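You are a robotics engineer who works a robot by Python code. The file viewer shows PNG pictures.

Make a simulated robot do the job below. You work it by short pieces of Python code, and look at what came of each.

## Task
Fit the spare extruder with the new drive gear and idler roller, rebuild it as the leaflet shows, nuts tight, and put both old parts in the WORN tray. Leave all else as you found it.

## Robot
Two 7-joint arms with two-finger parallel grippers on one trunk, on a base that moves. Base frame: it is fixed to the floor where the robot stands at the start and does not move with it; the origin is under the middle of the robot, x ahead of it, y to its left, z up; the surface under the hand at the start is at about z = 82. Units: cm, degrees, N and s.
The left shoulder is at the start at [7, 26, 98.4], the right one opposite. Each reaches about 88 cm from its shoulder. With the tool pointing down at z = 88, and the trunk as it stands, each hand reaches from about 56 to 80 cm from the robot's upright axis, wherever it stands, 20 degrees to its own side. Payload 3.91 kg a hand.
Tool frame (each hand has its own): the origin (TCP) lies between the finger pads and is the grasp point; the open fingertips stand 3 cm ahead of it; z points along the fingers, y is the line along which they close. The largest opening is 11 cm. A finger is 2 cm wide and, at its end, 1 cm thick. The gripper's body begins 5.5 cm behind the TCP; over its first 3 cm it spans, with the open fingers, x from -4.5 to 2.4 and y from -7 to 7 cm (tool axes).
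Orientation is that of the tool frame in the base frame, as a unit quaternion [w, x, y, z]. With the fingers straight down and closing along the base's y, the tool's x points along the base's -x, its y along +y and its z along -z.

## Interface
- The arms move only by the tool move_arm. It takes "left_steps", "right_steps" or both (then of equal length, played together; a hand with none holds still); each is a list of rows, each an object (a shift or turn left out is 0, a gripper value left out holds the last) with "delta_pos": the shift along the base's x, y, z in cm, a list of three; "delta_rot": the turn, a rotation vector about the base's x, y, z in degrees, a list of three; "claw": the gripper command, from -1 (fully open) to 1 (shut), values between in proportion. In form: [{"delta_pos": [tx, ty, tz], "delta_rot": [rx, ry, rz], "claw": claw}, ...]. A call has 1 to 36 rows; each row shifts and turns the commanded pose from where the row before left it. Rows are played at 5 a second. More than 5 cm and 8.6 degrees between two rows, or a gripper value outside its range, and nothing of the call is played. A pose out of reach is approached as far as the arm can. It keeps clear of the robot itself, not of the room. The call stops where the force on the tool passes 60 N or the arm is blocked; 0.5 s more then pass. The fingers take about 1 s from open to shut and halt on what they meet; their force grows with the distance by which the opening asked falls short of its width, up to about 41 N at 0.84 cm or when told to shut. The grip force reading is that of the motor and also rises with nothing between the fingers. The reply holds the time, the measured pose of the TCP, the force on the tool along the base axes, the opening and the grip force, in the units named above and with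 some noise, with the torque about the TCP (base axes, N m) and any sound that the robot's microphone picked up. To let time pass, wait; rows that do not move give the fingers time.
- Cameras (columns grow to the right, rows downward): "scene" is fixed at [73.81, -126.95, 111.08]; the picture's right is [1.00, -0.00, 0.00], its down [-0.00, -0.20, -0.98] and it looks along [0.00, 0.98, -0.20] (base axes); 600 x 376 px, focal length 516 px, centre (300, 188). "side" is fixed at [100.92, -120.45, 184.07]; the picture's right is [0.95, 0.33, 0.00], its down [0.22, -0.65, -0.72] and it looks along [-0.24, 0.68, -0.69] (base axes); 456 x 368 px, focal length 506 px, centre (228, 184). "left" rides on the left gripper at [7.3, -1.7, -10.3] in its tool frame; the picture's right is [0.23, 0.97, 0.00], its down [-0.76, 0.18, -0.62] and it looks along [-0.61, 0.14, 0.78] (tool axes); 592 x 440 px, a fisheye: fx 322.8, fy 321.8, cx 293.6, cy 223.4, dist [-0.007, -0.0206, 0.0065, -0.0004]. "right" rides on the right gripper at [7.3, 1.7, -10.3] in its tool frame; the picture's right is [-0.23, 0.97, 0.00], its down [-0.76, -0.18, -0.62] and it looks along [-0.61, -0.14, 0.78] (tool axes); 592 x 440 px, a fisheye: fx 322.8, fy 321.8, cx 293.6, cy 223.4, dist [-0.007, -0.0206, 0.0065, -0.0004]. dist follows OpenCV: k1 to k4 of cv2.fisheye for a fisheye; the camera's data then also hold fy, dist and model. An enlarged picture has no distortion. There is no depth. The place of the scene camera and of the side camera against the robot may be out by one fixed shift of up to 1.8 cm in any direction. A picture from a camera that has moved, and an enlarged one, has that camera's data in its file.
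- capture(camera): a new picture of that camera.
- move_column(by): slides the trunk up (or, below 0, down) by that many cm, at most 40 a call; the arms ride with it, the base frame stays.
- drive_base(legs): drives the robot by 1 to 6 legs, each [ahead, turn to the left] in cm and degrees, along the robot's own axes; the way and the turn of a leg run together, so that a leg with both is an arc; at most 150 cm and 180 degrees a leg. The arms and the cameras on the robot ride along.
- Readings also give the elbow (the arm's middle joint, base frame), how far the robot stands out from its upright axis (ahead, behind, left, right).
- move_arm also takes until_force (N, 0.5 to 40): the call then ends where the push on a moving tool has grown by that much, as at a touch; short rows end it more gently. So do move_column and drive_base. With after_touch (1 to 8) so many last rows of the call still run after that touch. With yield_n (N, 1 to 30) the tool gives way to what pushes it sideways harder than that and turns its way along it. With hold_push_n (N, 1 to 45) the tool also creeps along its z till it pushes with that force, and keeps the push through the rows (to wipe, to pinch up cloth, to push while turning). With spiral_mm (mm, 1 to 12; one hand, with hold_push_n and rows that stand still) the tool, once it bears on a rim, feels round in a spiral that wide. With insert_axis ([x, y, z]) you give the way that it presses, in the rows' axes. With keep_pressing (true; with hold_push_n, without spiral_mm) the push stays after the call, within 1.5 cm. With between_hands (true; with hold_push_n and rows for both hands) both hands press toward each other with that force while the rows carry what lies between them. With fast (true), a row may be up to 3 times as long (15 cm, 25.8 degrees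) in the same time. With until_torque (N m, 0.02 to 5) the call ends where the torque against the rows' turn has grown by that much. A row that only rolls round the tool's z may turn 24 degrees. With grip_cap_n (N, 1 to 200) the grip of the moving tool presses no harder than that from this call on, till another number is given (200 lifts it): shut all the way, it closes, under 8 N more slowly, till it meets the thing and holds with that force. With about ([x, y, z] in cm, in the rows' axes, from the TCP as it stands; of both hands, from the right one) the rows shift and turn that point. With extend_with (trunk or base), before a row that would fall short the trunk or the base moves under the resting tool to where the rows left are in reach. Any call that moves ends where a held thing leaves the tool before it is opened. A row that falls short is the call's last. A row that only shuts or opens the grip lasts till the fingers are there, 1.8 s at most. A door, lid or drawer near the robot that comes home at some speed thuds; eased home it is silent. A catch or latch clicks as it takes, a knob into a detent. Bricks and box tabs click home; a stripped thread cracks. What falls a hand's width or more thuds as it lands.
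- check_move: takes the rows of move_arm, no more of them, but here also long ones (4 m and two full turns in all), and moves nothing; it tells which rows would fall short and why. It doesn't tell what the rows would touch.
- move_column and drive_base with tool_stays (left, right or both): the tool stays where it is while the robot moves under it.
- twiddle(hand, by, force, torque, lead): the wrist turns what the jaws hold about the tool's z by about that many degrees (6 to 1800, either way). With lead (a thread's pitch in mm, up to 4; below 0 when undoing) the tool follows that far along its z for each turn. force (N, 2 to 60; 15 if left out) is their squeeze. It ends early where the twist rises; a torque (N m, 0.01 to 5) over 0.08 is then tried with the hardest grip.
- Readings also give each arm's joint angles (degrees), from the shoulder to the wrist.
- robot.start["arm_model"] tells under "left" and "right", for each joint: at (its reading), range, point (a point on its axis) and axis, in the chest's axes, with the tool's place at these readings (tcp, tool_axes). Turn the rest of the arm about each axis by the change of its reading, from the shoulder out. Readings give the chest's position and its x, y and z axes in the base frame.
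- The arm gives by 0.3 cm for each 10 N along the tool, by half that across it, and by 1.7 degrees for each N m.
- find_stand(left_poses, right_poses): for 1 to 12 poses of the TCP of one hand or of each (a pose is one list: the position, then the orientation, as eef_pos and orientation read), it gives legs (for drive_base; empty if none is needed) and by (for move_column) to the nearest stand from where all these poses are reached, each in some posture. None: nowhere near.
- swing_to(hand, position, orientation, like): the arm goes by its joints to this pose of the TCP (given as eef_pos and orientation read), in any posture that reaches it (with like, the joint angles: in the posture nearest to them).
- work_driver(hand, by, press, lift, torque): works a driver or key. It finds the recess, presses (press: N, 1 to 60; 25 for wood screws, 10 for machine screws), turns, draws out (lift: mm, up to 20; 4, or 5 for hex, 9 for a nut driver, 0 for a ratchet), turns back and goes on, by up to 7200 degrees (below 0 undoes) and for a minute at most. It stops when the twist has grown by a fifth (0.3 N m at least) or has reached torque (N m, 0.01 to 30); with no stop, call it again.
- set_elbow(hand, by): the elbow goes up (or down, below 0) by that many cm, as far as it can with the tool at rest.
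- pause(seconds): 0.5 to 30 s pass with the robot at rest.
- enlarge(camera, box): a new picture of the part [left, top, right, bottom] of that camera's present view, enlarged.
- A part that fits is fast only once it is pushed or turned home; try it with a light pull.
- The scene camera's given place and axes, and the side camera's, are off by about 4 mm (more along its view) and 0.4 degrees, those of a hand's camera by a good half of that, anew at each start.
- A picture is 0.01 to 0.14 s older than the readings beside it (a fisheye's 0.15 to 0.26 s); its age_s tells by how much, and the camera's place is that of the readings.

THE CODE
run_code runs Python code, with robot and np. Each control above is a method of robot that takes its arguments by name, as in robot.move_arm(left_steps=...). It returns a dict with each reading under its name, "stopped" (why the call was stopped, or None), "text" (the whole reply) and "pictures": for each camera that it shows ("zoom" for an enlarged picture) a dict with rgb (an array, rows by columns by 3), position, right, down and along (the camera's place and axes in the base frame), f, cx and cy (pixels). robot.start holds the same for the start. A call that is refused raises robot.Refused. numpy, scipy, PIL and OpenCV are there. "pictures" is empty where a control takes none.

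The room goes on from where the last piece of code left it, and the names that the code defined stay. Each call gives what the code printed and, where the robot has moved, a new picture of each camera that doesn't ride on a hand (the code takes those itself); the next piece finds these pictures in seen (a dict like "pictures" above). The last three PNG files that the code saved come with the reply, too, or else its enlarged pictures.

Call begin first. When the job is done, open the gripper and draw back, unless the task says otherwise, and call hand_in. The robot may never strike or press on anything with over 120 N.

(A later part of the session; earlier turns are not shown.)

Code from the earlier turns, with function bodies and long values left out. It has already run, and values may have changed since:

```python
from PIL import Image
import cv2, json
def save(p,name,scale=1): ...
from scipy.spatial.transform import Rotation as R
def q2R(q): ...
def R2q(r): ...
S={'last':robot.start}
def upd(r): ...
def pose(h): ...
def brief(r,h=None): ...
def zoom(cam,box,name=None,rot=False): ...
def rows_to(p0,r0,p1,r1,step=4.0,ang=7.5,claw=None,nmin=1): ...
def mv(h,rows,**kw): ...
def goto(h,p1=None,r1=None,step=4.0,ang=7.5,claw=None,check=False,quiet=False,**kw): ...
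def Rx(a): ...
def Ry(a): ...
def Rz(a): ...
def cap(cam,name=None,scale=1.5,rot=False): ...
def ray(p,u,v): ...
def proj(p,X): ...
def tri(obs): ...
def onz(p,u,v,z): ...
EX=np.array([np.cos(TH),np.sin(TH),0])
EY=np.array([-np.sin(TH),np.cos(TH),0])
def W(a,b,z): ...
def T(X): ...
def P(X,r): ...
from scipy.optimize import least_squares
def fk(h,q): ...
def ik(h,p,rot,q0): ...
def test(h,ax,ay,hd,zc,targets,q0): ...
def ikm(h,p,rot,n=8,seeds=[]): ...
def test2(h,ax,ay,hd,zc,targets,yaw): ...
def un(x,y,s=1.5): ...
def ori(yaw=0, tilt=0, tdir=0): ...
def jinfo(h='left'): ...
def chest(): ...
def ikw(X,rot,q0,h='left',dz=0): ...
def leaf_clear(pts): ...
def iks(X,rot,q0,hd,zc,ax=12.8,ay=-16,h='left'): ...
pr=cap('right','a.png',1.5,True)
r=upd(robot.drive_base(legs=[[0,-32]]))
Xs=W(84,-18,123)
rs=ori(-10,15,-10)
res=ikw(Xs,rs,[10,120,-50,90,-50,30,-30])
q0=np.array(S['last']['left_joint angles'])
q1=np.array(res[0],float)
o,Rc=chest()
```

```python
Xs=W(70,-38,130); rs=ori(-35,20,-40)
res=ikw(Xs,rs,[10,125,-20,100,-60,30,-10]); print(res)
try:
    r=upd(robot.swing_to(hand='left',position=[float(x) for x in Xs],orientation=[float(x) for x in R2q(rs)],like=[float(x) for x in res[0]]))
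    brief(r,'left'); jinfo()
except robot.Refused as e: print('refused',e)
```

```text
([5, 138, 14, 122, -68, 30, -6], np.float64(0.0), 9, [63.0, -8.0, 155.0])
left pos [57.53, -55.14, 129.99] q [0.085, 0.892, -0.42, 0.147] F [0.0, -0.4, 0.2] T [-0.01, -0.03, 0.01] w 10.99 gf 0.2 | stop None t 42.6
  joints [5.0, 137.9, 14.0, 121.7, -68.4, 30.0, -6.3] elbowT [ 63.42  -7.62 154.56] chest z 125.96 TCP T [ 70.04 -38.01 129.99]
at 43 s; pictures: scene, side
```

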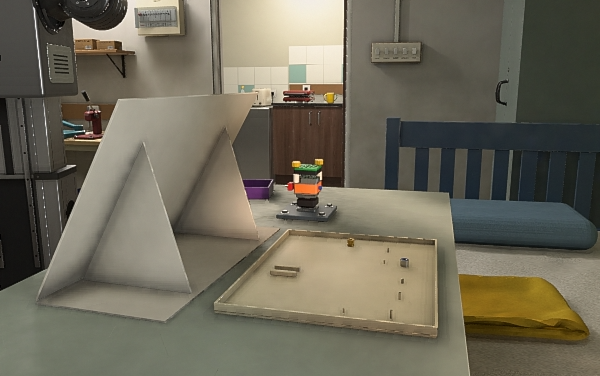

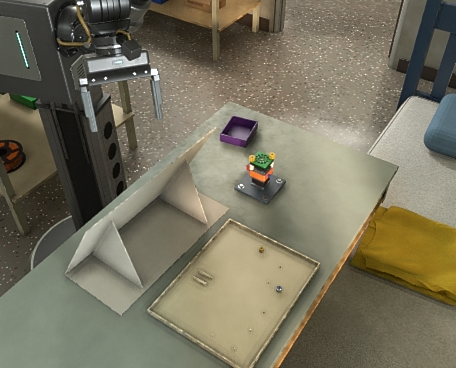

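```python
def clr(h='left'):
    o,Rc=chest(); p,Rm,pts=fk(h,S['last'][h+'_joint angles']); return leaf_clear(Rc.apply(pts)+o)
def safe_go(X,rot=None,h='left',**kw):
    p0,r0=pose(h)
    if rot is None: rot=r0
    rows=rows_to(p0,r0,X,rot,kw.get('step',4.0),kw.get('ang',7.5))
    c=robot.check_move(**{h+'_steps':rows[:36]})
    if 'every row is in reach' not in c['text']:
        print('NOT MOVED:',c['text']); raise RuntimeError('unreachable')
    r=goto(h,X,rot,quiet=True,**kw)
    print('T',T(r[h+'_eef_pos']),'F',r[h+'_ft_force'],'w',r[h+'_width'],'j',np.round(r[h+'_joint angles']).astype(int).tolist(),'elb',T(r[h+'_elbow']).round(0).tolist(),'clr',clr(h),'cz',r['chest position'][2],r['stopped'])
    return r
r=safe_go(W(88,-20,120),ori(-10,10,-10))
r=safe_go(W(91,-18,105),ori(0))
r=safe_go(W(91,-18,97),ori(0))
pl=cap('left','a.png',1.5)
```

```text
T [ 88.   -20.1  119.98] F [0.4, 0.2, -0.6] w 10.99 j [19, 128, -30, 100, -71, 25, -27] elb [68.0, -1.0, 148.0] clr 32.6 cz 126.06 None
T [ 91.11 -18.03 105.16] F [0.3, -0.5, -0.3] w 10.99 j [15, 112, -40, 88, -67, 22, -26] elb [74.0, -3.0, 138.0] clr 25.8 cz 126.0 None
T [ 91.04 -18.03  96.6 ] F [1.4, -0.3, 0.7] w 10.99 j [16, 105, -48, 87, -59, 16, -25] elb [75.0, -3.0, 134.0] clr 21.7 cz 126.01 None
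at 47 s; pictures: scene, side, a.png
```

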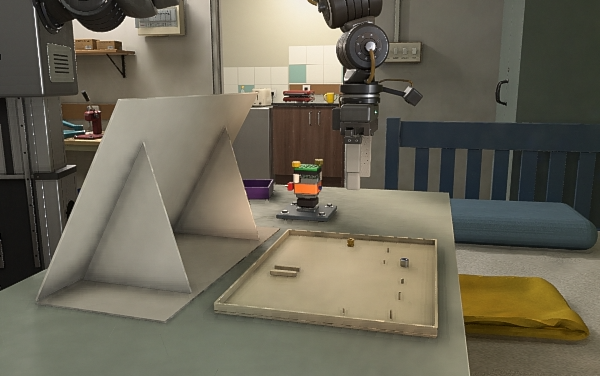

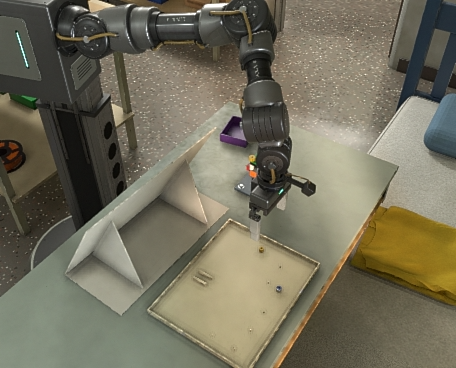

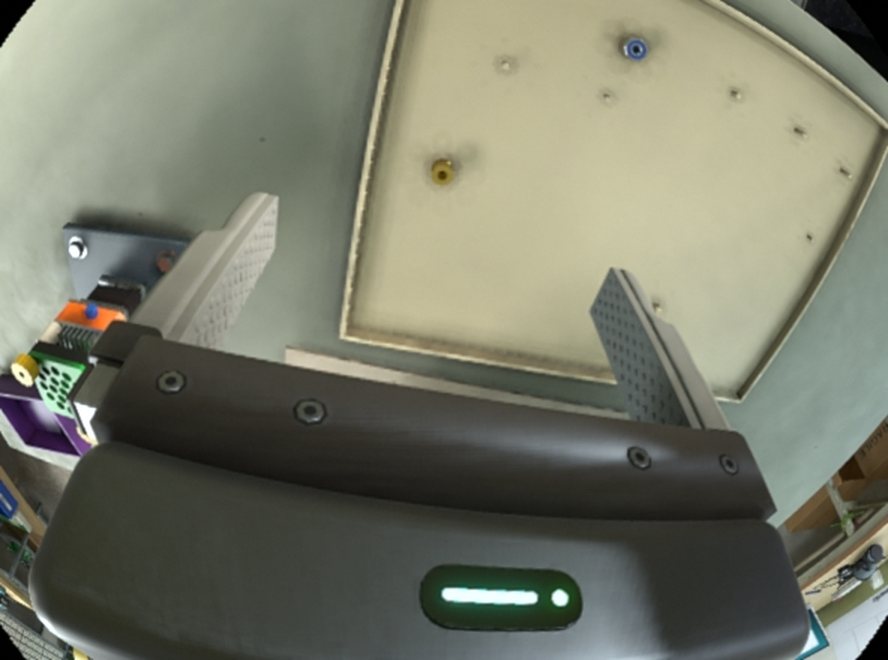

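```python
A=[];B=[];Q=[]
for i in range(8):
    r=upd(robot.capture(camera='left')); p=r['pictures']['left']
    A.append(r['left_eef_pos']);B.append(p['position']);Q.append(r['left_orientation'])
print(np.array(A),np.array(B),np.array(Q),r['time_s'])
A=[]
for i in range(5):
    r=upd(robot.pause(seconds=0.5)); A.append(r['left_eef_pos']+r['left_orientation']+r['left_ft_force'])
print(np.array(A),r['time_s'])
z1=zoom('left',[270,90,320,140],'a.png'); print({k:v for k,v in z1.items() if k!='rgb'},z1['rgb'].shape)
z2=zoom('left',[398,8,448,58],'b.png')
```

```text
Traceback (most recent call last):
  File "code33", line 5, in <module>
    A.append(r['left_eef_pos']);B.append(p['position']);Q.append(r['left_orientation'])
             ~^^^^^^^^^^^^^^^^
KeyError: 'left_eef_pos'
at 47 s; pictures: none, as the robot has not moved
```

```python
print(r.keys(), r['text'])
B=[]
for i in range(4):
    p=robot.capture(camera='left')['pictures']['left']; B.append(np.r_[p['position'],p['along']])
print(np.array(B))
A=[]
for i in range(8):
    r=upd(robot.pause(seconds=0.5)); p=robot.capture(camera='left')['pictures']['left']; A.append(r['left_eef_pos']+r['left_orientation']+r['left_ft_force']+list(p['position']))
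np.set_printoptions(suppress=True,linewidth=200,precision=3)
print(np.array(A),r['time_s'])
z1=zoom('left',[270,90,320,140],'a.png'); print({k:v for k,v in z1.items() if k!='rgb'},z1['rgb'].shape)
z2=zoom('left',[398,8,448,58],'b.png')
```

```text
dict_keys(['stopped', 'text', 'taken', 'pictures']) taken
[[ 9.0450e+01 -4.1550e+01  1.0685e+02 -6.2240e-01  2.3900e-02 -7.8240e-01]
 [ 9.0450e+01 -4.1550e+01  1.0685e+02 -6.2240e-01  2.3900e-02 -7.8240e-01]
 [ 9.0450e+01 -4.1550e+01  1.0685e+02 -6.2240e-01  2.3900e-02 -7.8240e-01]
 [ 9.0450e+01 -4.1550e+01  1.0685e+02 -6.2240e-01  2.3900e-02 -7.8240e-01]]
[[ 82.93  -41.33   96.65    0.      0.991  -0.135   0.     -0.1     0.4     0.     90.42  -41.69  107.03 ]
 [ 82.91  -41.33   96.68    0.      0.991  -0.135   0.001   0.     -0.6    -1.     90.4   -41.69  107.06 ]
 [ 82.91  -41.33   96.68    0.      0.991  -0.135   0.001  -0.8     0.1    -0.8    90.4   -41.68  107.06 ]
 [ 82.92  -41.33   96.67    0.      0.991  -0.135   0.001  -0.6    -0.1     0.9    90.4   -41.68  107.06 ]
 [ 82.92  -41.33   96.67    0.      0.991  -0.135   0.     -0.2    -0.6     0.2    90.41  -41.68  107.05 ]
 [ 82.92  -41.33   96.67    0.      0.991  -0.135   0.      0.5    -0.5     0.4    90.41  -41.68  107.05 ]
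 [ 82.92  -41.33   96.67    0.      0.991  -0.135   0.      0.8    -0.3     0.6    90.41  -41.68  107.05 ]
 [ 82.92  -41.33   96.67    0.      0.991  -0.135   0.     -0.9    -0.2     0.     90.41  -41.68  107.05 ]] 50.9
{'position': array([ 90.41, -41.68, 107.05]), 'right': array([-0.04 , -0.999,  0.   ]), 'down': array([-0.781,  0.032,  0.623]), 'along': array([-0.623,  0.025, -0.782]), 'f': 2208.4, 'cx': 285.4, 'cy': 1076.8, 'age_s': 0.236} (592, 592, 3)
at 51 s; pictures: scene, side, a.png, b.png
```

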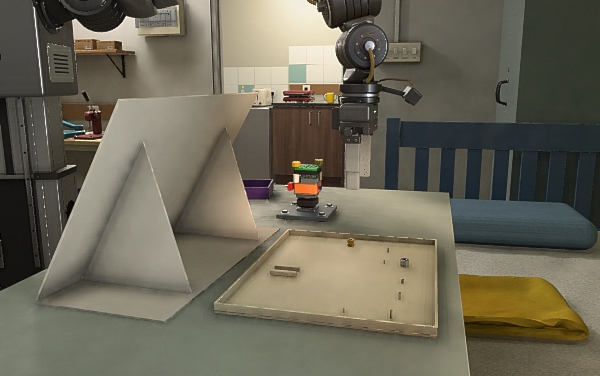

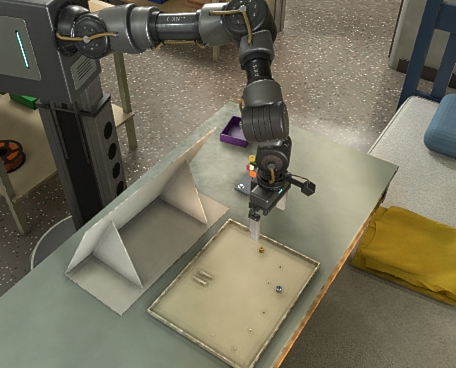

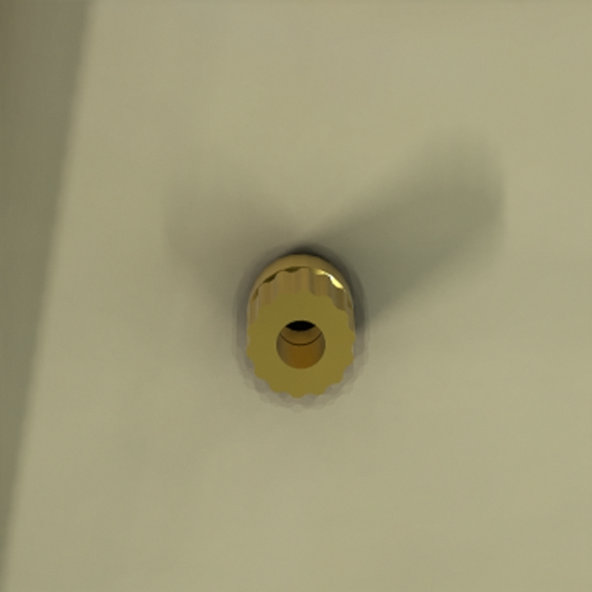

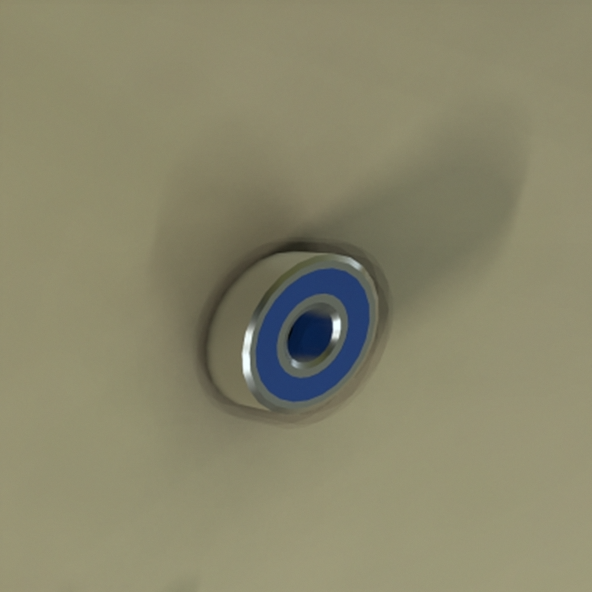

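```python
def settle(s=0.5): return upd(robot.pause(seconds=s))
def projN(p,X):
    d=X-np.array(p['position'])
    x,y,z=d@np.array(p['right']),d@np.array(p['down']),d@np.array(p['along'])
    if p.get('model')=='fisheye':
        r=np.hypot(x,y)+1e-12; t=np.arctan2(r,z); k=p['dist']
        td=t*(1+k[0]*t**2+k[1]*t**4+k[2]*t**6+k[3]*t**8)
        return p['cx']+p['f']*td*x/r,p['cy']+p['fy']*td*y/r
    return p['cx']+p['f']*x/z,p['cy']+p.get('fy',p['f'])*y/z
def ortho(p,C,half,n=600,ua=None,va=None):
    # top view, picture up = +ex, picture right = -ey
    ua=-EY if ua is None else ua; va=-EX if va is None else va
    s=(np.arange(n)-(n-1)/2)*2*half/n
    X=np.array(C)[None,None]+s[None,:,None]*ua+s[:,None,None]*va
    u,v=projN(p,X)
    im=cv2.remap(p['rgb'].astype(np.uint8),u.astype(np.float32),v.astype(np.float32),cv2.INTER_CUBIC)
    f=lambda a,b: np.array(C)+(a-(n-1)/2)*2*half/n*ua+(b-(n-1)/2)*2*half/n*va
    return im,f
FISH={k:pl[k] for k in ['f','fy','cx','cy','dist','model']}
CAL={'dp':np.zeros(3),'dr':np.zeros(3)}
def camR(p): return np.array([p['right'],p['down'],p['along']]).T
def fix(p,cal=None):
    cal=cal or CAL
    if 'raw' in p: p=p['raw']
    Rm=R.from_matrix(camR(p)).as_matrix(); q=dict(p); q['raw']=p
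    q['position']=np.array(p['position'])+Rm@cal['dp']
    Rn=Rm@R.from_rotvec(cal['dr']).as_matrix()
    q['right'],q['down'],q['along']=Rn[:,0],Rn[:,1],Rn[:,2]
    return q
def look(X,half=1.5,cam='left',name=None):
    full=robot.capture(camera=cam)['pictures'][cam]
    if cam=='left': full=fix(full)
    c=proj(full,X); dist=np.linalg.norm(np.array(X)-full['position']); hp=max(8,full['f']*half/dist)
    H,Wd=full['rgb'].shape[:2]
    box=[max(0,c[0]-hp),max(0,c[1]-hp),min(Wd,c[0]+hp),min(H,c[1]+hp)]
    p=zoom(cam,np.round(box),name)
    if cam=='left': p=fix(p)
    p['tcp']=pose('left'); p['w']=S['last']['left_width']
    return p
def blue_center(p,C):
    im,f=ortho(p,C,1.5,450); a=im.astype(float)
    m=((a[...,2]-a[...,0]>25)&(a[...,2]-a[...,1]>10)).astype(np.uint8)
    m=cv2.morphologyEx(m,cv2.MORPH_CLOSE,np.ones((3,3)))
    cs,_=cv2.findContours(m,cv2.RETR_EXTERNAL,cv2.CHAIN_APPROX_NONE)
    c=max(cs,key=cv2.contourArea); (cx,cy),(a1,a2),_=cv2.fitEllipse(c)
    return f(cx,cy),(a1/150,a2/150),im
GE=W(90.4,-18.1,84.0); ID=W(100,-25.9,84.0)
views=[]
def take():
    settle()
    v={}
    for n,X in [('id',ID),('ge',GE)]:
        full=fix(robot.capture(camera='left')['pictures']['left']); c=proj(full,X)
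        if 20<c[0]<570 and 15<c[1]<260: v[n]=look(X,1.7)
    views.append(v)
    if 'id' in v:
        X,ax,im=blue_center(v['id'],ID); print('   id',T(X),np.round(ax,3))
take()
for X,rot in [(W(96,-24,95),ori(0,10,0)),(W(96,-24,93),ori(-45,10,0)),(W(96,-24,93),ori(-90,10,0)),(W(96,-24,93),ori(45,10,0))]:
    safe_go(X,rot); take()
```

```text
id [ 99.32 -25.96  84.  ] [1.033 1.037]
T [ 95.85 -23.68  95.11] F [-0.9, -0.6, 0.9] w 10.99 j [12, 89, -21, 74, -75, -6, -34] elb [77.0, -6.0, 125.0] clr 16.5 cz 126.0 None
   id [ 99.44 -26.06  84.  ] [1.037 1.039]
T [ 96.17 -24.09  92.94] F [0.3, 0.6, -0.8] w 10.99 j [14, 87, -23, 72, -74, -8, -80] elb [77.0, -7.0, 123.0] clr 15.1 cz 126.0 None
   id [ 99.45 -26.02  84.  ] [1.031 1.032]
T [ 95.86 -24.16  93.12] F [0.1, 0.5, -0.2] w 10.99 j [16, 87, -26, 72, -74, -8, -124] elb [76.0, -6.0, 124.0] clr 15.3 cz 126.0 None
   id [ 99.26 -26.17  84.  ] [1.03  1.033]
T [ 96.12 -23.95  92.87] F [0.6, -0.6, -0.4] w 10.99 j [11, 86, -19, 71, -76, -9, 9] elb [76.0, -7.0, 123.0] clr 14.6 cz 126.0 None
   id [ 99.49 -25.94  84.  ] [1.034 1.037]
at 62 s; pictures: scene, side, 139_zoom.png, 145_zoom.png, 148_zoom.png
```

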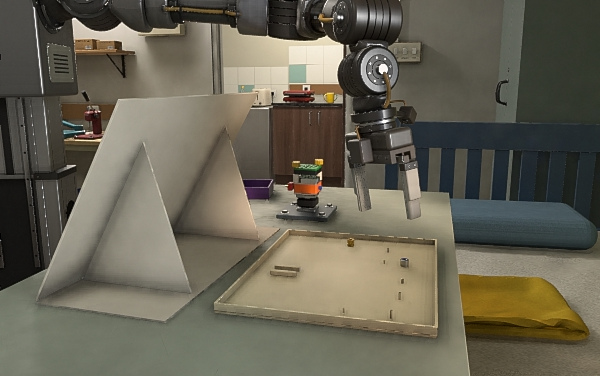

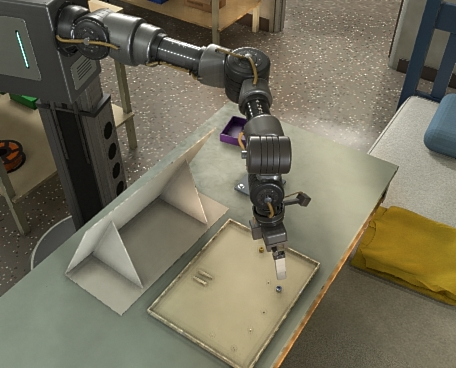

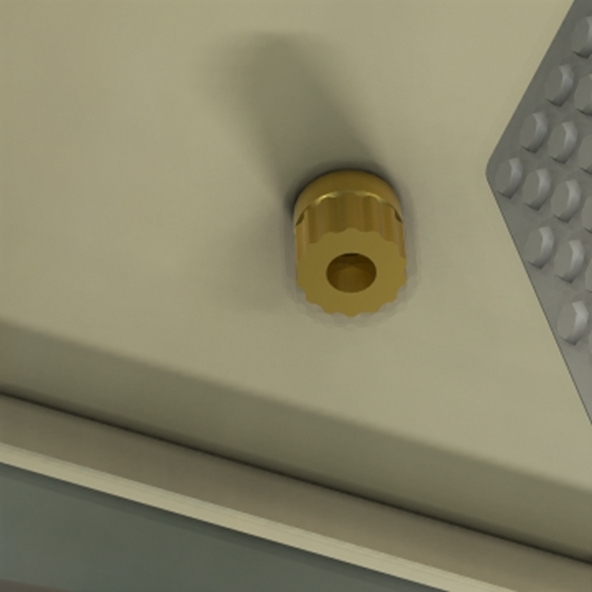

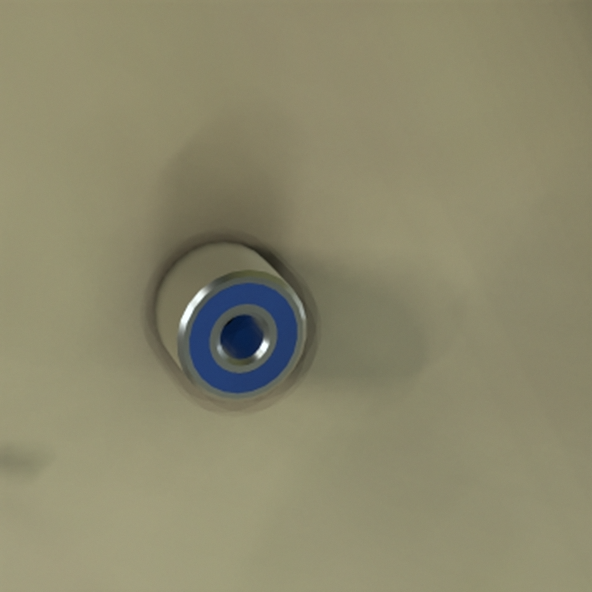

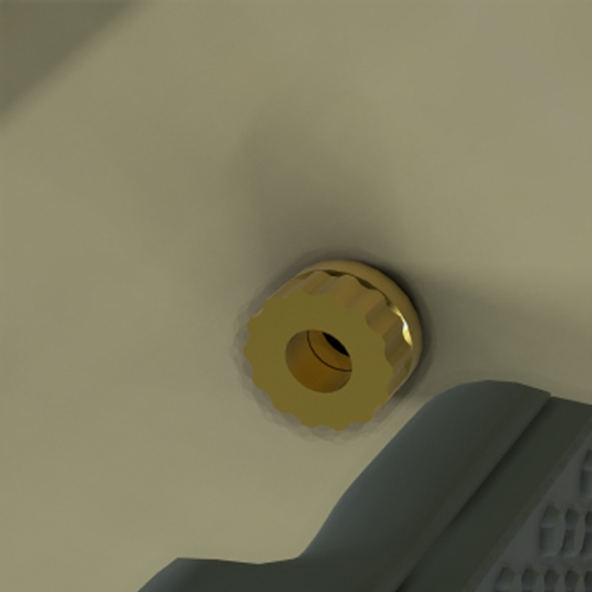

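```python
ID=W(99.4,-26.0,84.0)
safe_go(W(97,-25,91),ori(0,10,0))
def step(d,rot=[0,0,0],claw=None,n=1,tail=0,h='left',**kw):
    row={'delta_pos':[float(x)/n for x in d],'delta_rot':[float(x)/n for x in rot]}
    if claw is not None: row['claw']=float(claw)
    return mv(h,[row]*n+[{}]*tail,**kw)
def rel_id():
    r=settle(); p=look(ID,1.7); X,ax,im=blue_center(p,ID); t=np.array(r['left_eef_pos'])
    return np.array([t@EX,t@EY,t[2]]),np.array([X@EX,X@EY]),np.mean(ax),r['left_orientation']
cum=np.zeros(3)
t0,x0,a,q=rel_id(); print(t0,x0,a,q)
for d in [(0,0,0),(0.1,0,0),(0.1,0,0),(0,0.1,0),(0,0.1,0),(-0.2,-0.2,0),(0,0,-0.5),(0,0,0.5),(0,0,5),(0,0,-5),(0,0,0)]:
    step(W(*d)); cum+=d
    t,x,a,q=rel_id(); print('cmd',cum,'read',t-t0,'id shift',x-x0,round(a,4),q)
```

```text
T [ 96.99 -24.95  91.2 ] F [1.2, 0.6, 0.2] w 10.99 j [20, 82, -24, 65, -76, -13, -42] elb [77.0, -8.0, 121.0] clr 12.5 cz 126.0 None
[ 96.979 -24.944  91.2  ] [ 99.581 -26.116] 1.0297186279296875 [0.012, 0.987, -0.133, 0.084]
cmd [0. 0. 0.] read [-0.008  0.029  0.03 ] id shift [-0.032  0.026] 1.0301 [0.012, 0.987, -0.133, 0.084]
cmd [0.1 0.  0. ] read [ 0.046 -0.018 -0.06 ] id shift [ 0.078 -0.054] 1.0256 [0.012, 0.987, -0.133, 0.084]
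cmd [0.2 0.  0. ] read [ 0.276 -0.101 -0.11 ] id shift [ 0.004 -0.043] 1.0215 [0.012, 0.987, -0.133, 0.085]
cmd [0.2 0.1 0. ] read [ 0.295 -0.168 -0.25 ] id shift [-0.048 -0.076] 1.0318 [0.012, 0.987, -0.133, 0.085]
cmd [0.2 0.2 0. ] read [ 0.282  0.181 -0.17 ] id shift [-0.047 -0.012] 1.0322 [0.012, 0.987, -0.133, 0.085]
cmd [0. 0. 0.] read [ 0.039  0.083 -0.09 ] id shift [-0.113  0.012] 1.0286 [0.012, 0.987, -0.133, 0.085]
cmd [ 0.   0.  -0.5] read [-0.097 -0.099 -0.61 ] id shift [-0.042 -0.024] 1.0262 [0.012, 0.987, -0.133, 0.085]
cmd [0. 0. 0.] read [-0.054  0.047 -0.18 ] id shift [-0.002  0.009] 1.0307 [0.013, 0.987, -0.133, 0.085]
cmd [0. 0. 5.] read [-0.057 -0.171  4.93 ] id shift [-0.183 -0.037] 1.0398 [0.012, 0.987, -0.133, 0.085]
cmd [0. 0. 0.] read [ 0.157 -0.081 -0.19 ] id shift [ 0.1   -0.088] 1.0232 [0.012, 0.987, -0.133, 0.085]
cmd [0. 0. 0.] read [ 0.13  -0.058 -0.09 ] id shift [-0.038 -0.07 ] 1.0298 [0.012, 0.987, -0.133, 0.085]
at 76 s; pictures: scene, side, 190_zoom.png, 194_zoom.png, 198_zoom.png
```

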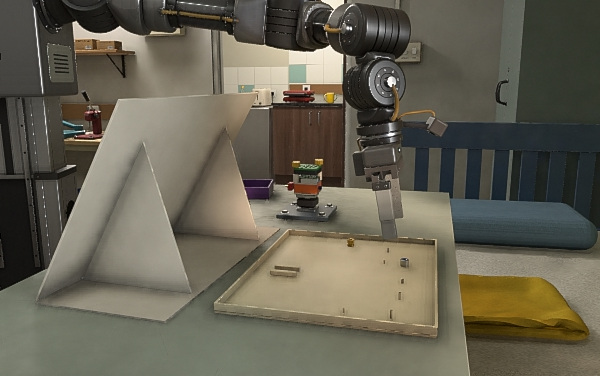

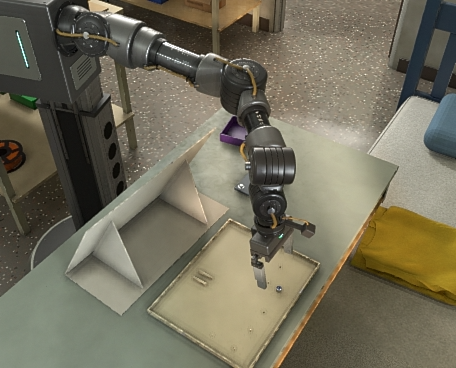

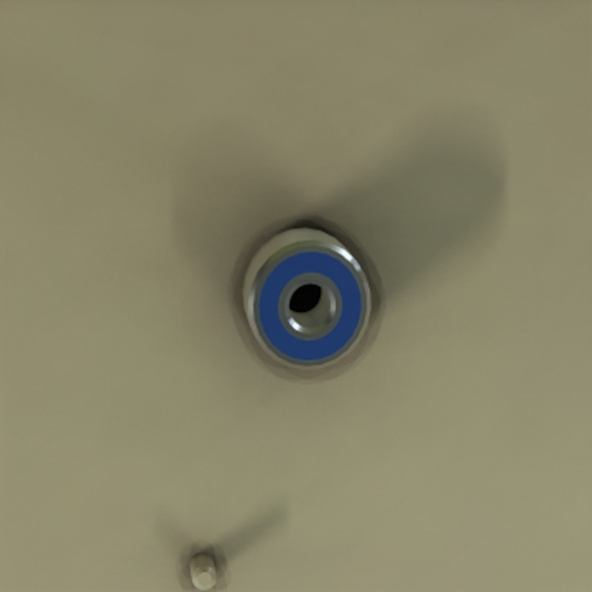

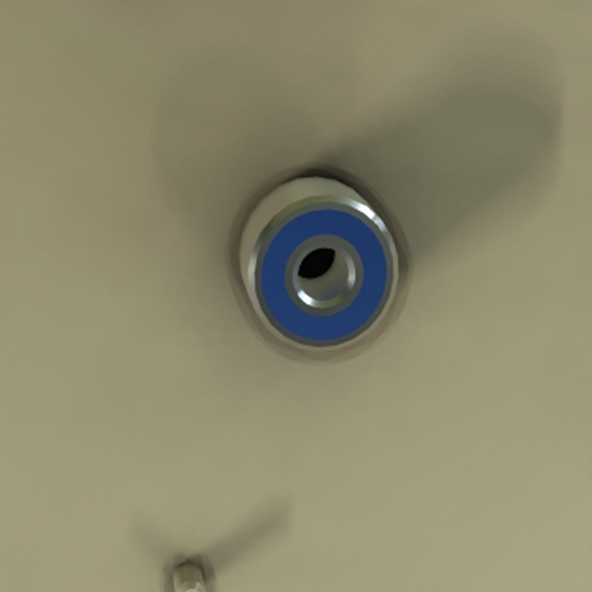

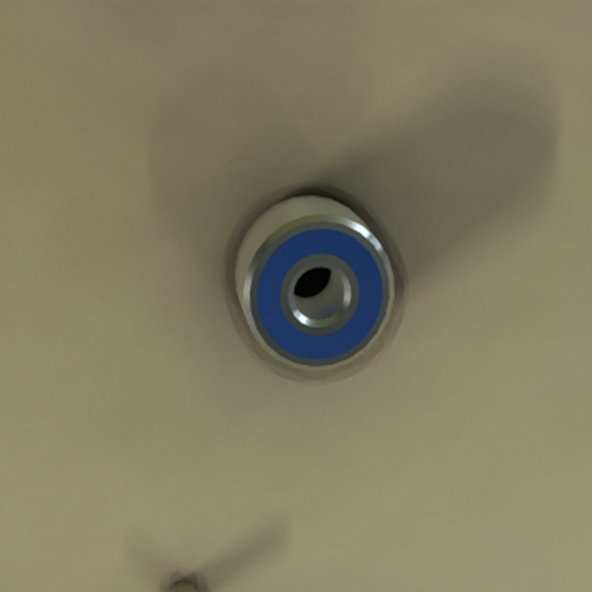

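```python
def claw_for(w): return float(np.clip(1-2*w/11.0,-1,1))
def grip(w,n=2,**kw):
    r=mv('left',[{'claw':claw_for(w)}]+[{}]*n,**kw); return r
def toolX(v,p=None):
    t,rot=pose('left') if p is None else p['tcp']; return t+rot.apply(v)
fv=[]
for w,nm in [(2.5,'a.png'),(0,'b.png')]:
    r=grip(w); r=settle(); print(r['left_width'],r['left_gripper_force'])
    p=look(toolX([0,0,2.0]),3.0); fv.append(p)
    im=p['rgb'].astype(np.uint8).copy(); ww=max(0,r['left_width'])/2
    for sx in [-1,1]:
        for sy in [-1,1]:
            c=proj(p,toolX([sx,sy*ww,3])); cv2.circle(im,(int(round(c[0])),int(round(c[1]))),2,(255,0,0),-1)
    Image.fromarray(im).resize((im.shape[1]*3//2,im.shape[0]*3//2),Image.LANCZOS).save(nm)
```

```text
2.53 0.1
0.0 30.3
at 79 s; pictures: scene, side, a.png, b.png
```

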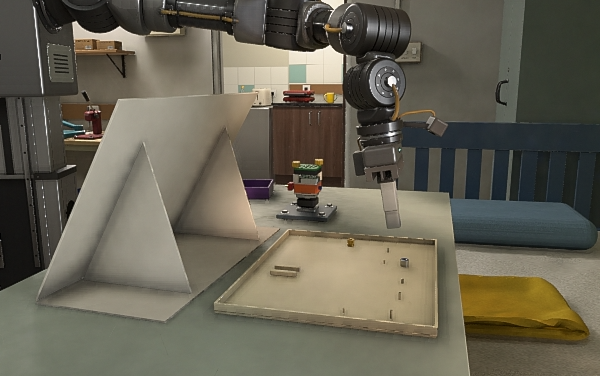

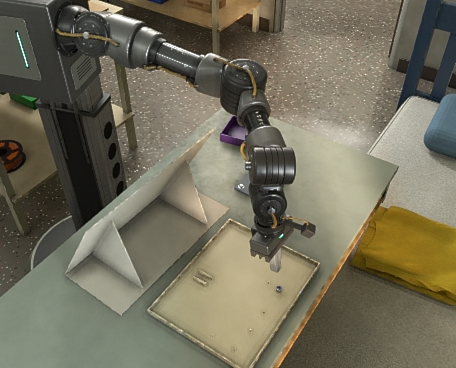

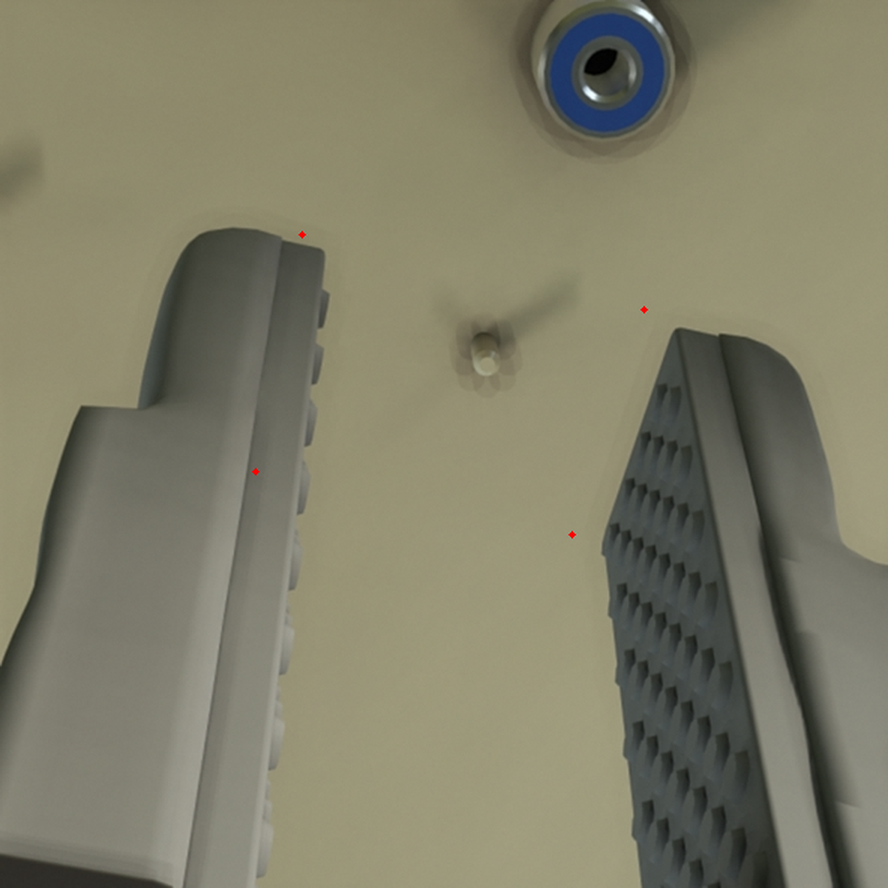

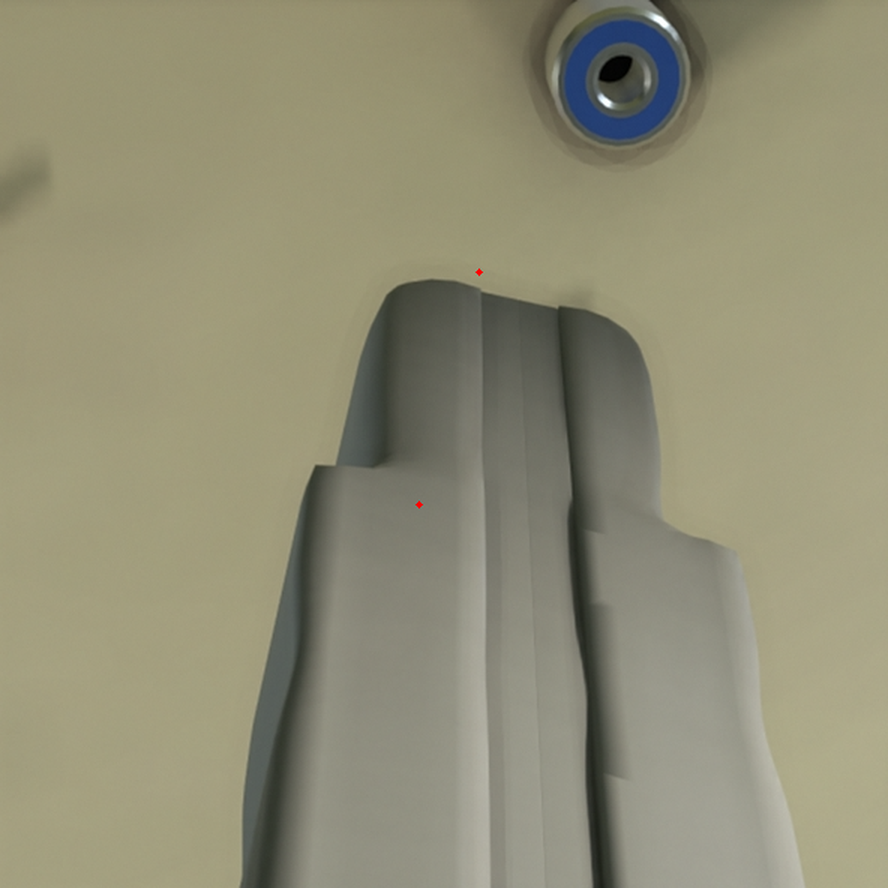

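```python
for p in fv:
    t,rot=p['tcp']; print(rot.inv().apply(p['raw']['position']-t), rot.inv().apply(p['raw']['along']), p['f'],p['cx'],p['cy'])
ims=[]
for i,w in enumerate([0,2.5,2.5,2.5,0.6]):
    if i in(2,3): step(W(0,0,0.5 if i==2 else -0.5))
    r=grip(w); r=settle()
    p=zoom('left',[240,130,360,250]); t,rot=pose('left')
    print(r['left_width'],rot.inv().apply(p['position']-t),p['f'],p['cx'],p['cy'])
    ims.append(p['rgb'][:300].astype(np.uint8))
Image.fromarray(np.vstack([np.hstack(ims[:2]),np.hstack(ims[2:4]),np.hstack([ims[4],ims[0]])])).save('a.png')
```

```text
[  7.164  -1.616 -10.349] [-0.607  0.142  0.782] 1334.4 300.9 491.0
[  7.193  -1.553 -10.536] [-0.608  0.143  0.781] 1353.5 310.0 502.6
0.0 [  7.193  -1.553 -10.536] 1526.6 263.7 463.2
2.48 [  7.191  -1.562 -10.537] 1526.6 263.7 463.2
2.48 [  7.221  -1.604 -10.32 ] 1526.6 263.7 463.2
2.48 [  7.135  -1.821 -10.494] 1526.6 263.7 463.2
0.61 [  7.135  -1.821 -10.494] 1526.6 263.7 463.2
at 88 s; pictures: scene, side, a.png
```

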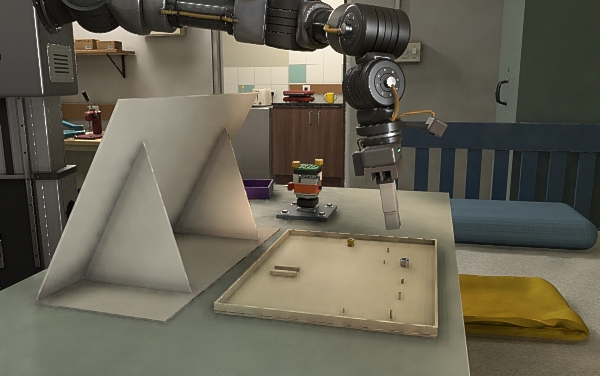

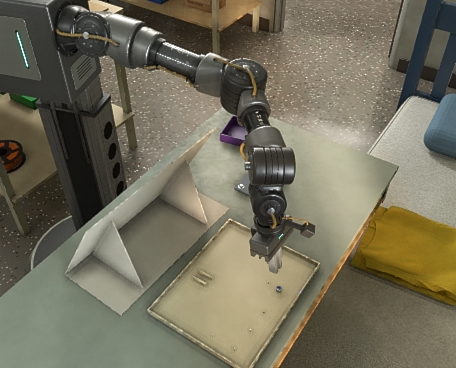

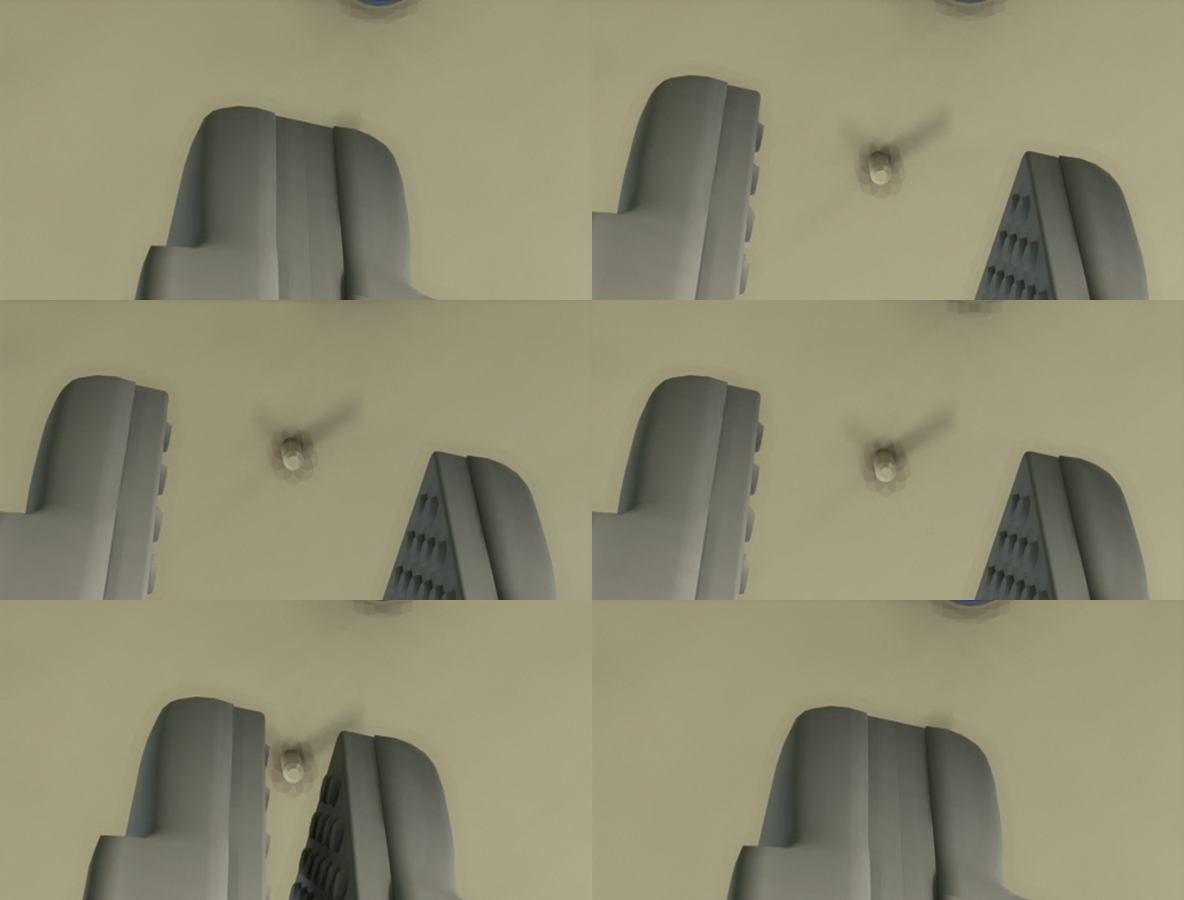

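```python
step(W(0,0,2))
r=grip(8,n=3); ws=[settle()['left_width'] for _ in range(4)]; print(ws)
pa=look(toolX([0,-4,3]),1.6,name='a.png'); pb=look(toolX([0,4,3]),1.6,name='b.png')
for p,nm in [(pa,'a.png'),(pb,'b.png')]:
    Image.fromarray(p['rgb'].astype(np.uint8)).save(nm); print(p['rgb'].shape,p['f'],p['cx'],p['cy'])
allv=[v[k] for v in views for k in v]+fv+[pa,pb]
Rs=R.from_matrix([p['tcp'][1].inv().as_matrix()@camR(p['raw']) for p in allv])
RCT=Rs.mean(); print(RCT.as_matrix(), np.degrees((Rs*RCT.inv()).magnitude()))
print(np.mean([p['tcp'][1].inv().apply(p['raw']['position']-p['tcp'][0]) for p in allv],0))
```

```text
[8.03, 8.03, 8.03, 8.03]
(592, 592, 3) 2208.4 902.1 808.4
(592, 592, 3) 2208.4 -268.1 567.1
[[ 0.228 -0.761 -0.607]
 [ 0.974  0.179  0.142]
 [ 0.    -0.623  0.782]] [0.024 0.024 0.163 0.163 0.137 0.137 0.119 0.119 0.125 0.125 0.024 0.075 0.091 0.091]
[  7.209  -1.701 -10.412]
at 92 s; pictures: scene, side, a.png, b.png
```

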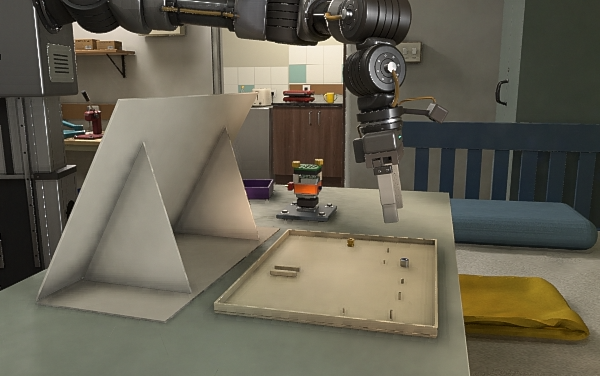

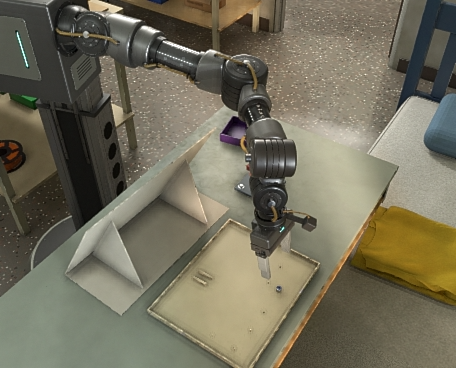

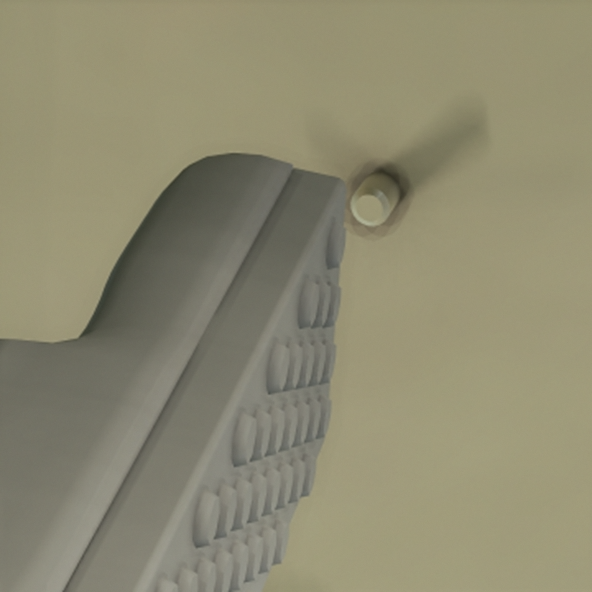

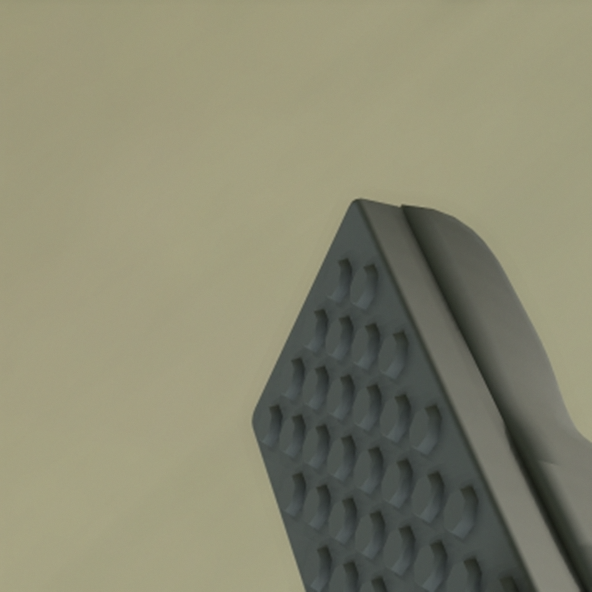

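```python
def camtool(p,pos,Rm):
    q=dict(p); q['position']=pos; q['right'],q['down'],q['along']=Rm[:,0],Rm[:,1],Rm[:,2]; return q
s15=lambda a:(a+0.5)/1.5-0.5
obs=[(pa,346,178,1,-1,8.03),(pb,354,196,1,1,8.03),(pb,250,423,-1,1,8.03),(fv[0],s15(326),s15(249),1,-1,2.5),(fv[0],s15(676),s15(326),1,1,2.5),(fv[0],s15(601),s15(553),-1,1,2.5)]
def fres(x):
    Rm=(RCT*R.from_rotvec(x[5:8])).as_matrix(); out=[]
    for p,u,v,sx,sy,w in obs:
        c=proj(camtool(p,x[:3],Rm),[sx*x[4],sy*(w/2+x[3]),3]); out+=list((c-[u,v])*2208/p['f']/2)
    return np.r_[out,x[5:8]/np.radians(0.25),(x[4]-1)/0.05]
s=least_squares(fres,[7.25,-1.7,-10.35,0,1,0,0,0]); print(s.x,np.degrees(s.x[5:]),s.fun)
PCT=s.x[:3]; RCT2=RCT*R.from_rotvec(s.x[5:8]); PC0=np.array([7.25,-1.7,-10.35])
CAL={'dp':RCT.inv().apply(PCT-PC0),'dr':s.x[5:8]}
for v in views:
    p=fix(v['id']); X,ax,im=blue_center(p,ID); print(T(X),np.round(ax,3))
```

```text
[  7.451  -1.915 -10.791   0.1     1.027   0.001   0.001   0.   ] [0.043 0.049 0.007] [-0.125  0.98   0.863 -0.535 -1.15   2.629 -0.133  0.182  0.079 -0.324  0.416 -2.972  0.17   0.198  0.029  0.536]
[ 99.57 -25.95  84.  ] [1.053 1.058]
[ 99.55 -25.94  84.  ] [1.058 1.06 ]
[ 99.64 -25.99  84.  ] [1.056 1.056]
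[ 99.46 -26.26  84.  ] [1.055 1.057]
[ 99.46 -25.83  84.  ] [1.057 1.059]
at 92 s; pictures: none, as the robot has not moved
```

```python
obs=obs[:5]
s=least_squares(fres,[7.25,-1.7,-10.35,0,1,0,0,0]); print(s.x,np.degrees(s.x[5:]),s.fun)
PCT=s.x[:3]; RCT2=RCT*R.from_rotvec(s.x[5:8])
def fix(p,tcp=None):
    if 'raw' in p: tcp=tcp or p.get('tcp'); p=p['raw']
    t,rot=tcp or pose('left')
    q=camtool(p,t+rot.apply(PCT),(rot*RCT2).as_matrix()); q['raw']=p; q['tcp']=(t,rot); return q
def Tn(X): X=np.array(X,float); return np.array([X@EX,X@EY,X[2]])
def rel_id(dz):
    r=settle(); t=np.array(r['left_eef_pos']); C=ID.copy(); C[2]=t[2]-dz
    p=look(ID,1.7); X,ax,im=blue_center(p,C)
    # rescale along the ray so that ring diameter = 1.05
    o=p['position']; X=o+(X-o)*1.05/np.mean(ax)
    return Tn(t),Tn(X-t)
cum=np.zeros(3)
t0,x0=rel_id(9); print(t0,x0)
for d in [(0,0,0),(0.1,0,0),(0.1,0,0),(0,0.1,0),(0,0.1,0),(-0.2,-0.2,0),(0.05,0,0),(0,0.05,0),(0,0,-0.5),(0,0,0.5),(-0.05,-0.05,0)]:
    step(W(*d)); cum+=d
    t,x=rel_id(9); print('cmd',cum,'read',t-t0,'vision',x0-x)
```

```text
[  7.431  -1.906 -10.799   0.1     0.997   0.      0.001  -0.002] [ 0.027  0.043 -0.121] [ 0.089  0.314  0.461  0.007 -0.279 -0.12  -0.153 -0.061 -0.133 -0.168  0.109  0.173 -0.483 -0.052]
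[ 97.13  -24.851  93.05 ] [ 2.508 -1.078 -8.952]
cmd [0. 0. 0.] read [0. 0. 0.] vision [0.005 0.006 0.035]
cmd [0.1 0.  0. ] read [ 0.012 -0.007 -0.02 ] vision [-0.     0.017  0.026]
cmd [0.2 0.  0. ] read [ 0.068 -0.023  0.03 ] vision [ 0.103  0.025 -0.031]
cmd [0.2 0.1 0. ] read [ 0.068 -0.023  0.02 ] vision [ 0.094  0.028 -0.061]
cmd [0.2 0.2 0. ] read [0.089 0.055 0.19 ] vision [0.041 0.205 0.063]
cmd [0. 0. 0.] read [-0.172 -0.016  0.07 ] vision [-0.086 -0.01   0.058]
cmd [0.05 0.   0.  ] read [-0.182 -0.019  0.07 ] vision [-0.084 -0.01   0.064]
cmd [0.05 0.05 0.  ] read [-0.172 -0.016  0.08 ] vision [-0.081 -0.006  0.063]
cmd [ 0.05  0.05 -0.5 ] read [-0.132  0.026 -0.36 ] vision [-0.077  0.104 -0.435]
cmd [0.05 0.05 0.  ] read [-0.062  0.149 -0.02 ] vision [-0.094  0.101  0.01 ]
cmd [0. 0. 0.] read [-0.134  0.036  0.08 ] vision [-0.153  0.074  0.   ]
at 103 s; pictures: scene, side, 276_zoom.png, 280_zoom.png, 284_zoom.png
```

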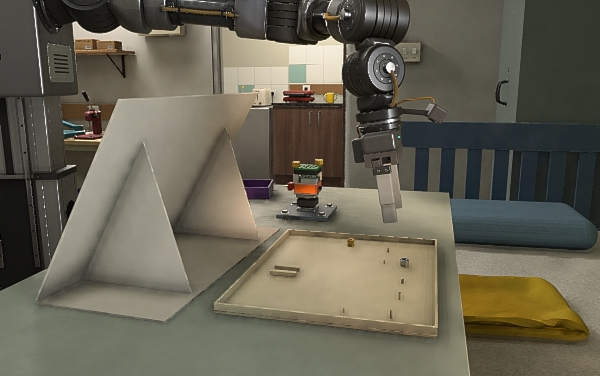

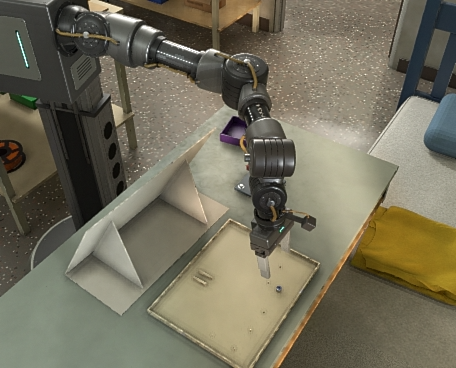

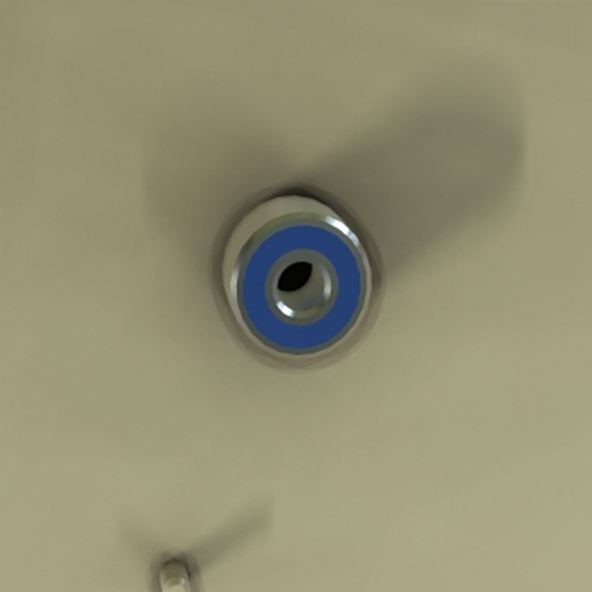

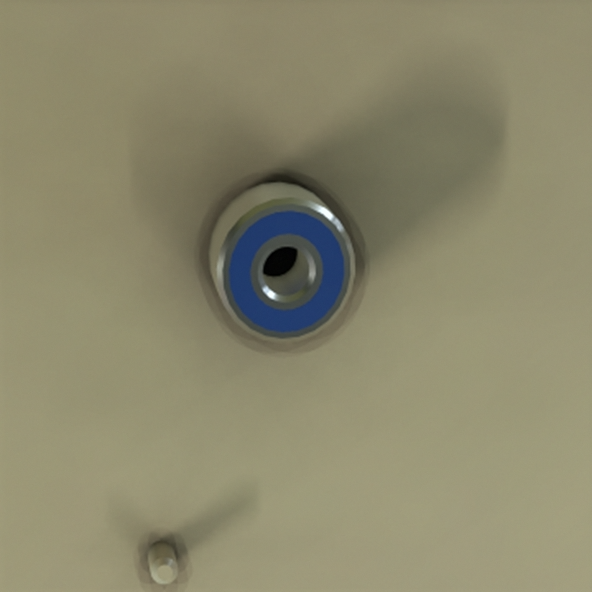

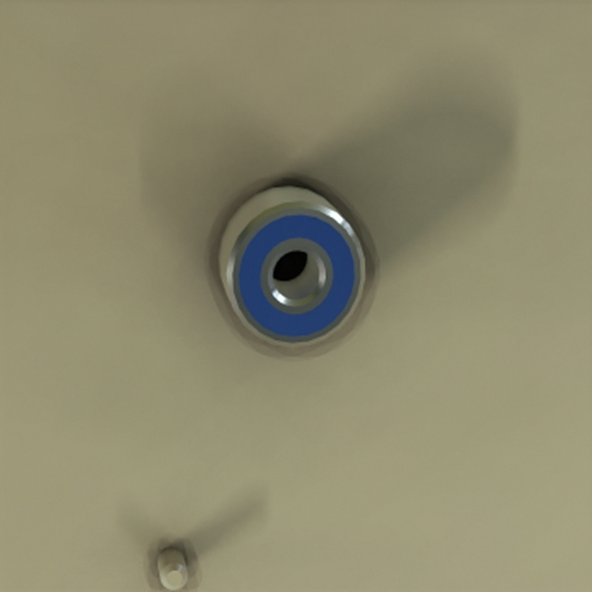

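```python
def trin(rays):
    A=np.zeros((3,3));b=np.zeros(3)
    for o,d in rays:
        d=d/np.linalg.norm(d); M=np.eye(3)-np.outer(d,d);A+=M;b+=M@o
    X=np.linalg.solve(A,b)
    return X,[round(float(np.linalg.norm(np.cross(X-o,d/np.linalg.norm(d)))),2) for o,d in rays]
rays=[];ims=[]
for v in views:
    p=fix(v['id']); X,ax,im=blue_center(p,ID); rays.append((p['position'],X-p['position']))
X,res=trin(rays); print('idler',Tn(X),res); ID=X
for v in views:
    if 'ge' in v:
        p=fix(v['ge']); im,f=ortho(p,W(90,-18.1,84.0),1.5,300); ims.append(im)
Image.fromarray(np.hstack(ims)).save('a.png')
s1=zoom('scene',[385,245,425,280],'b.png'); s2=zoom('scene',[331,225,371,260],'c.png'); print(s1['f'])
```

```text
idler [ 99.542 -26.083  83.333] [0.07, 0.16, 0.12, 0.09, 0.09]
5549.0
at 103 s; pictures: a.png, b.png, c.png
```

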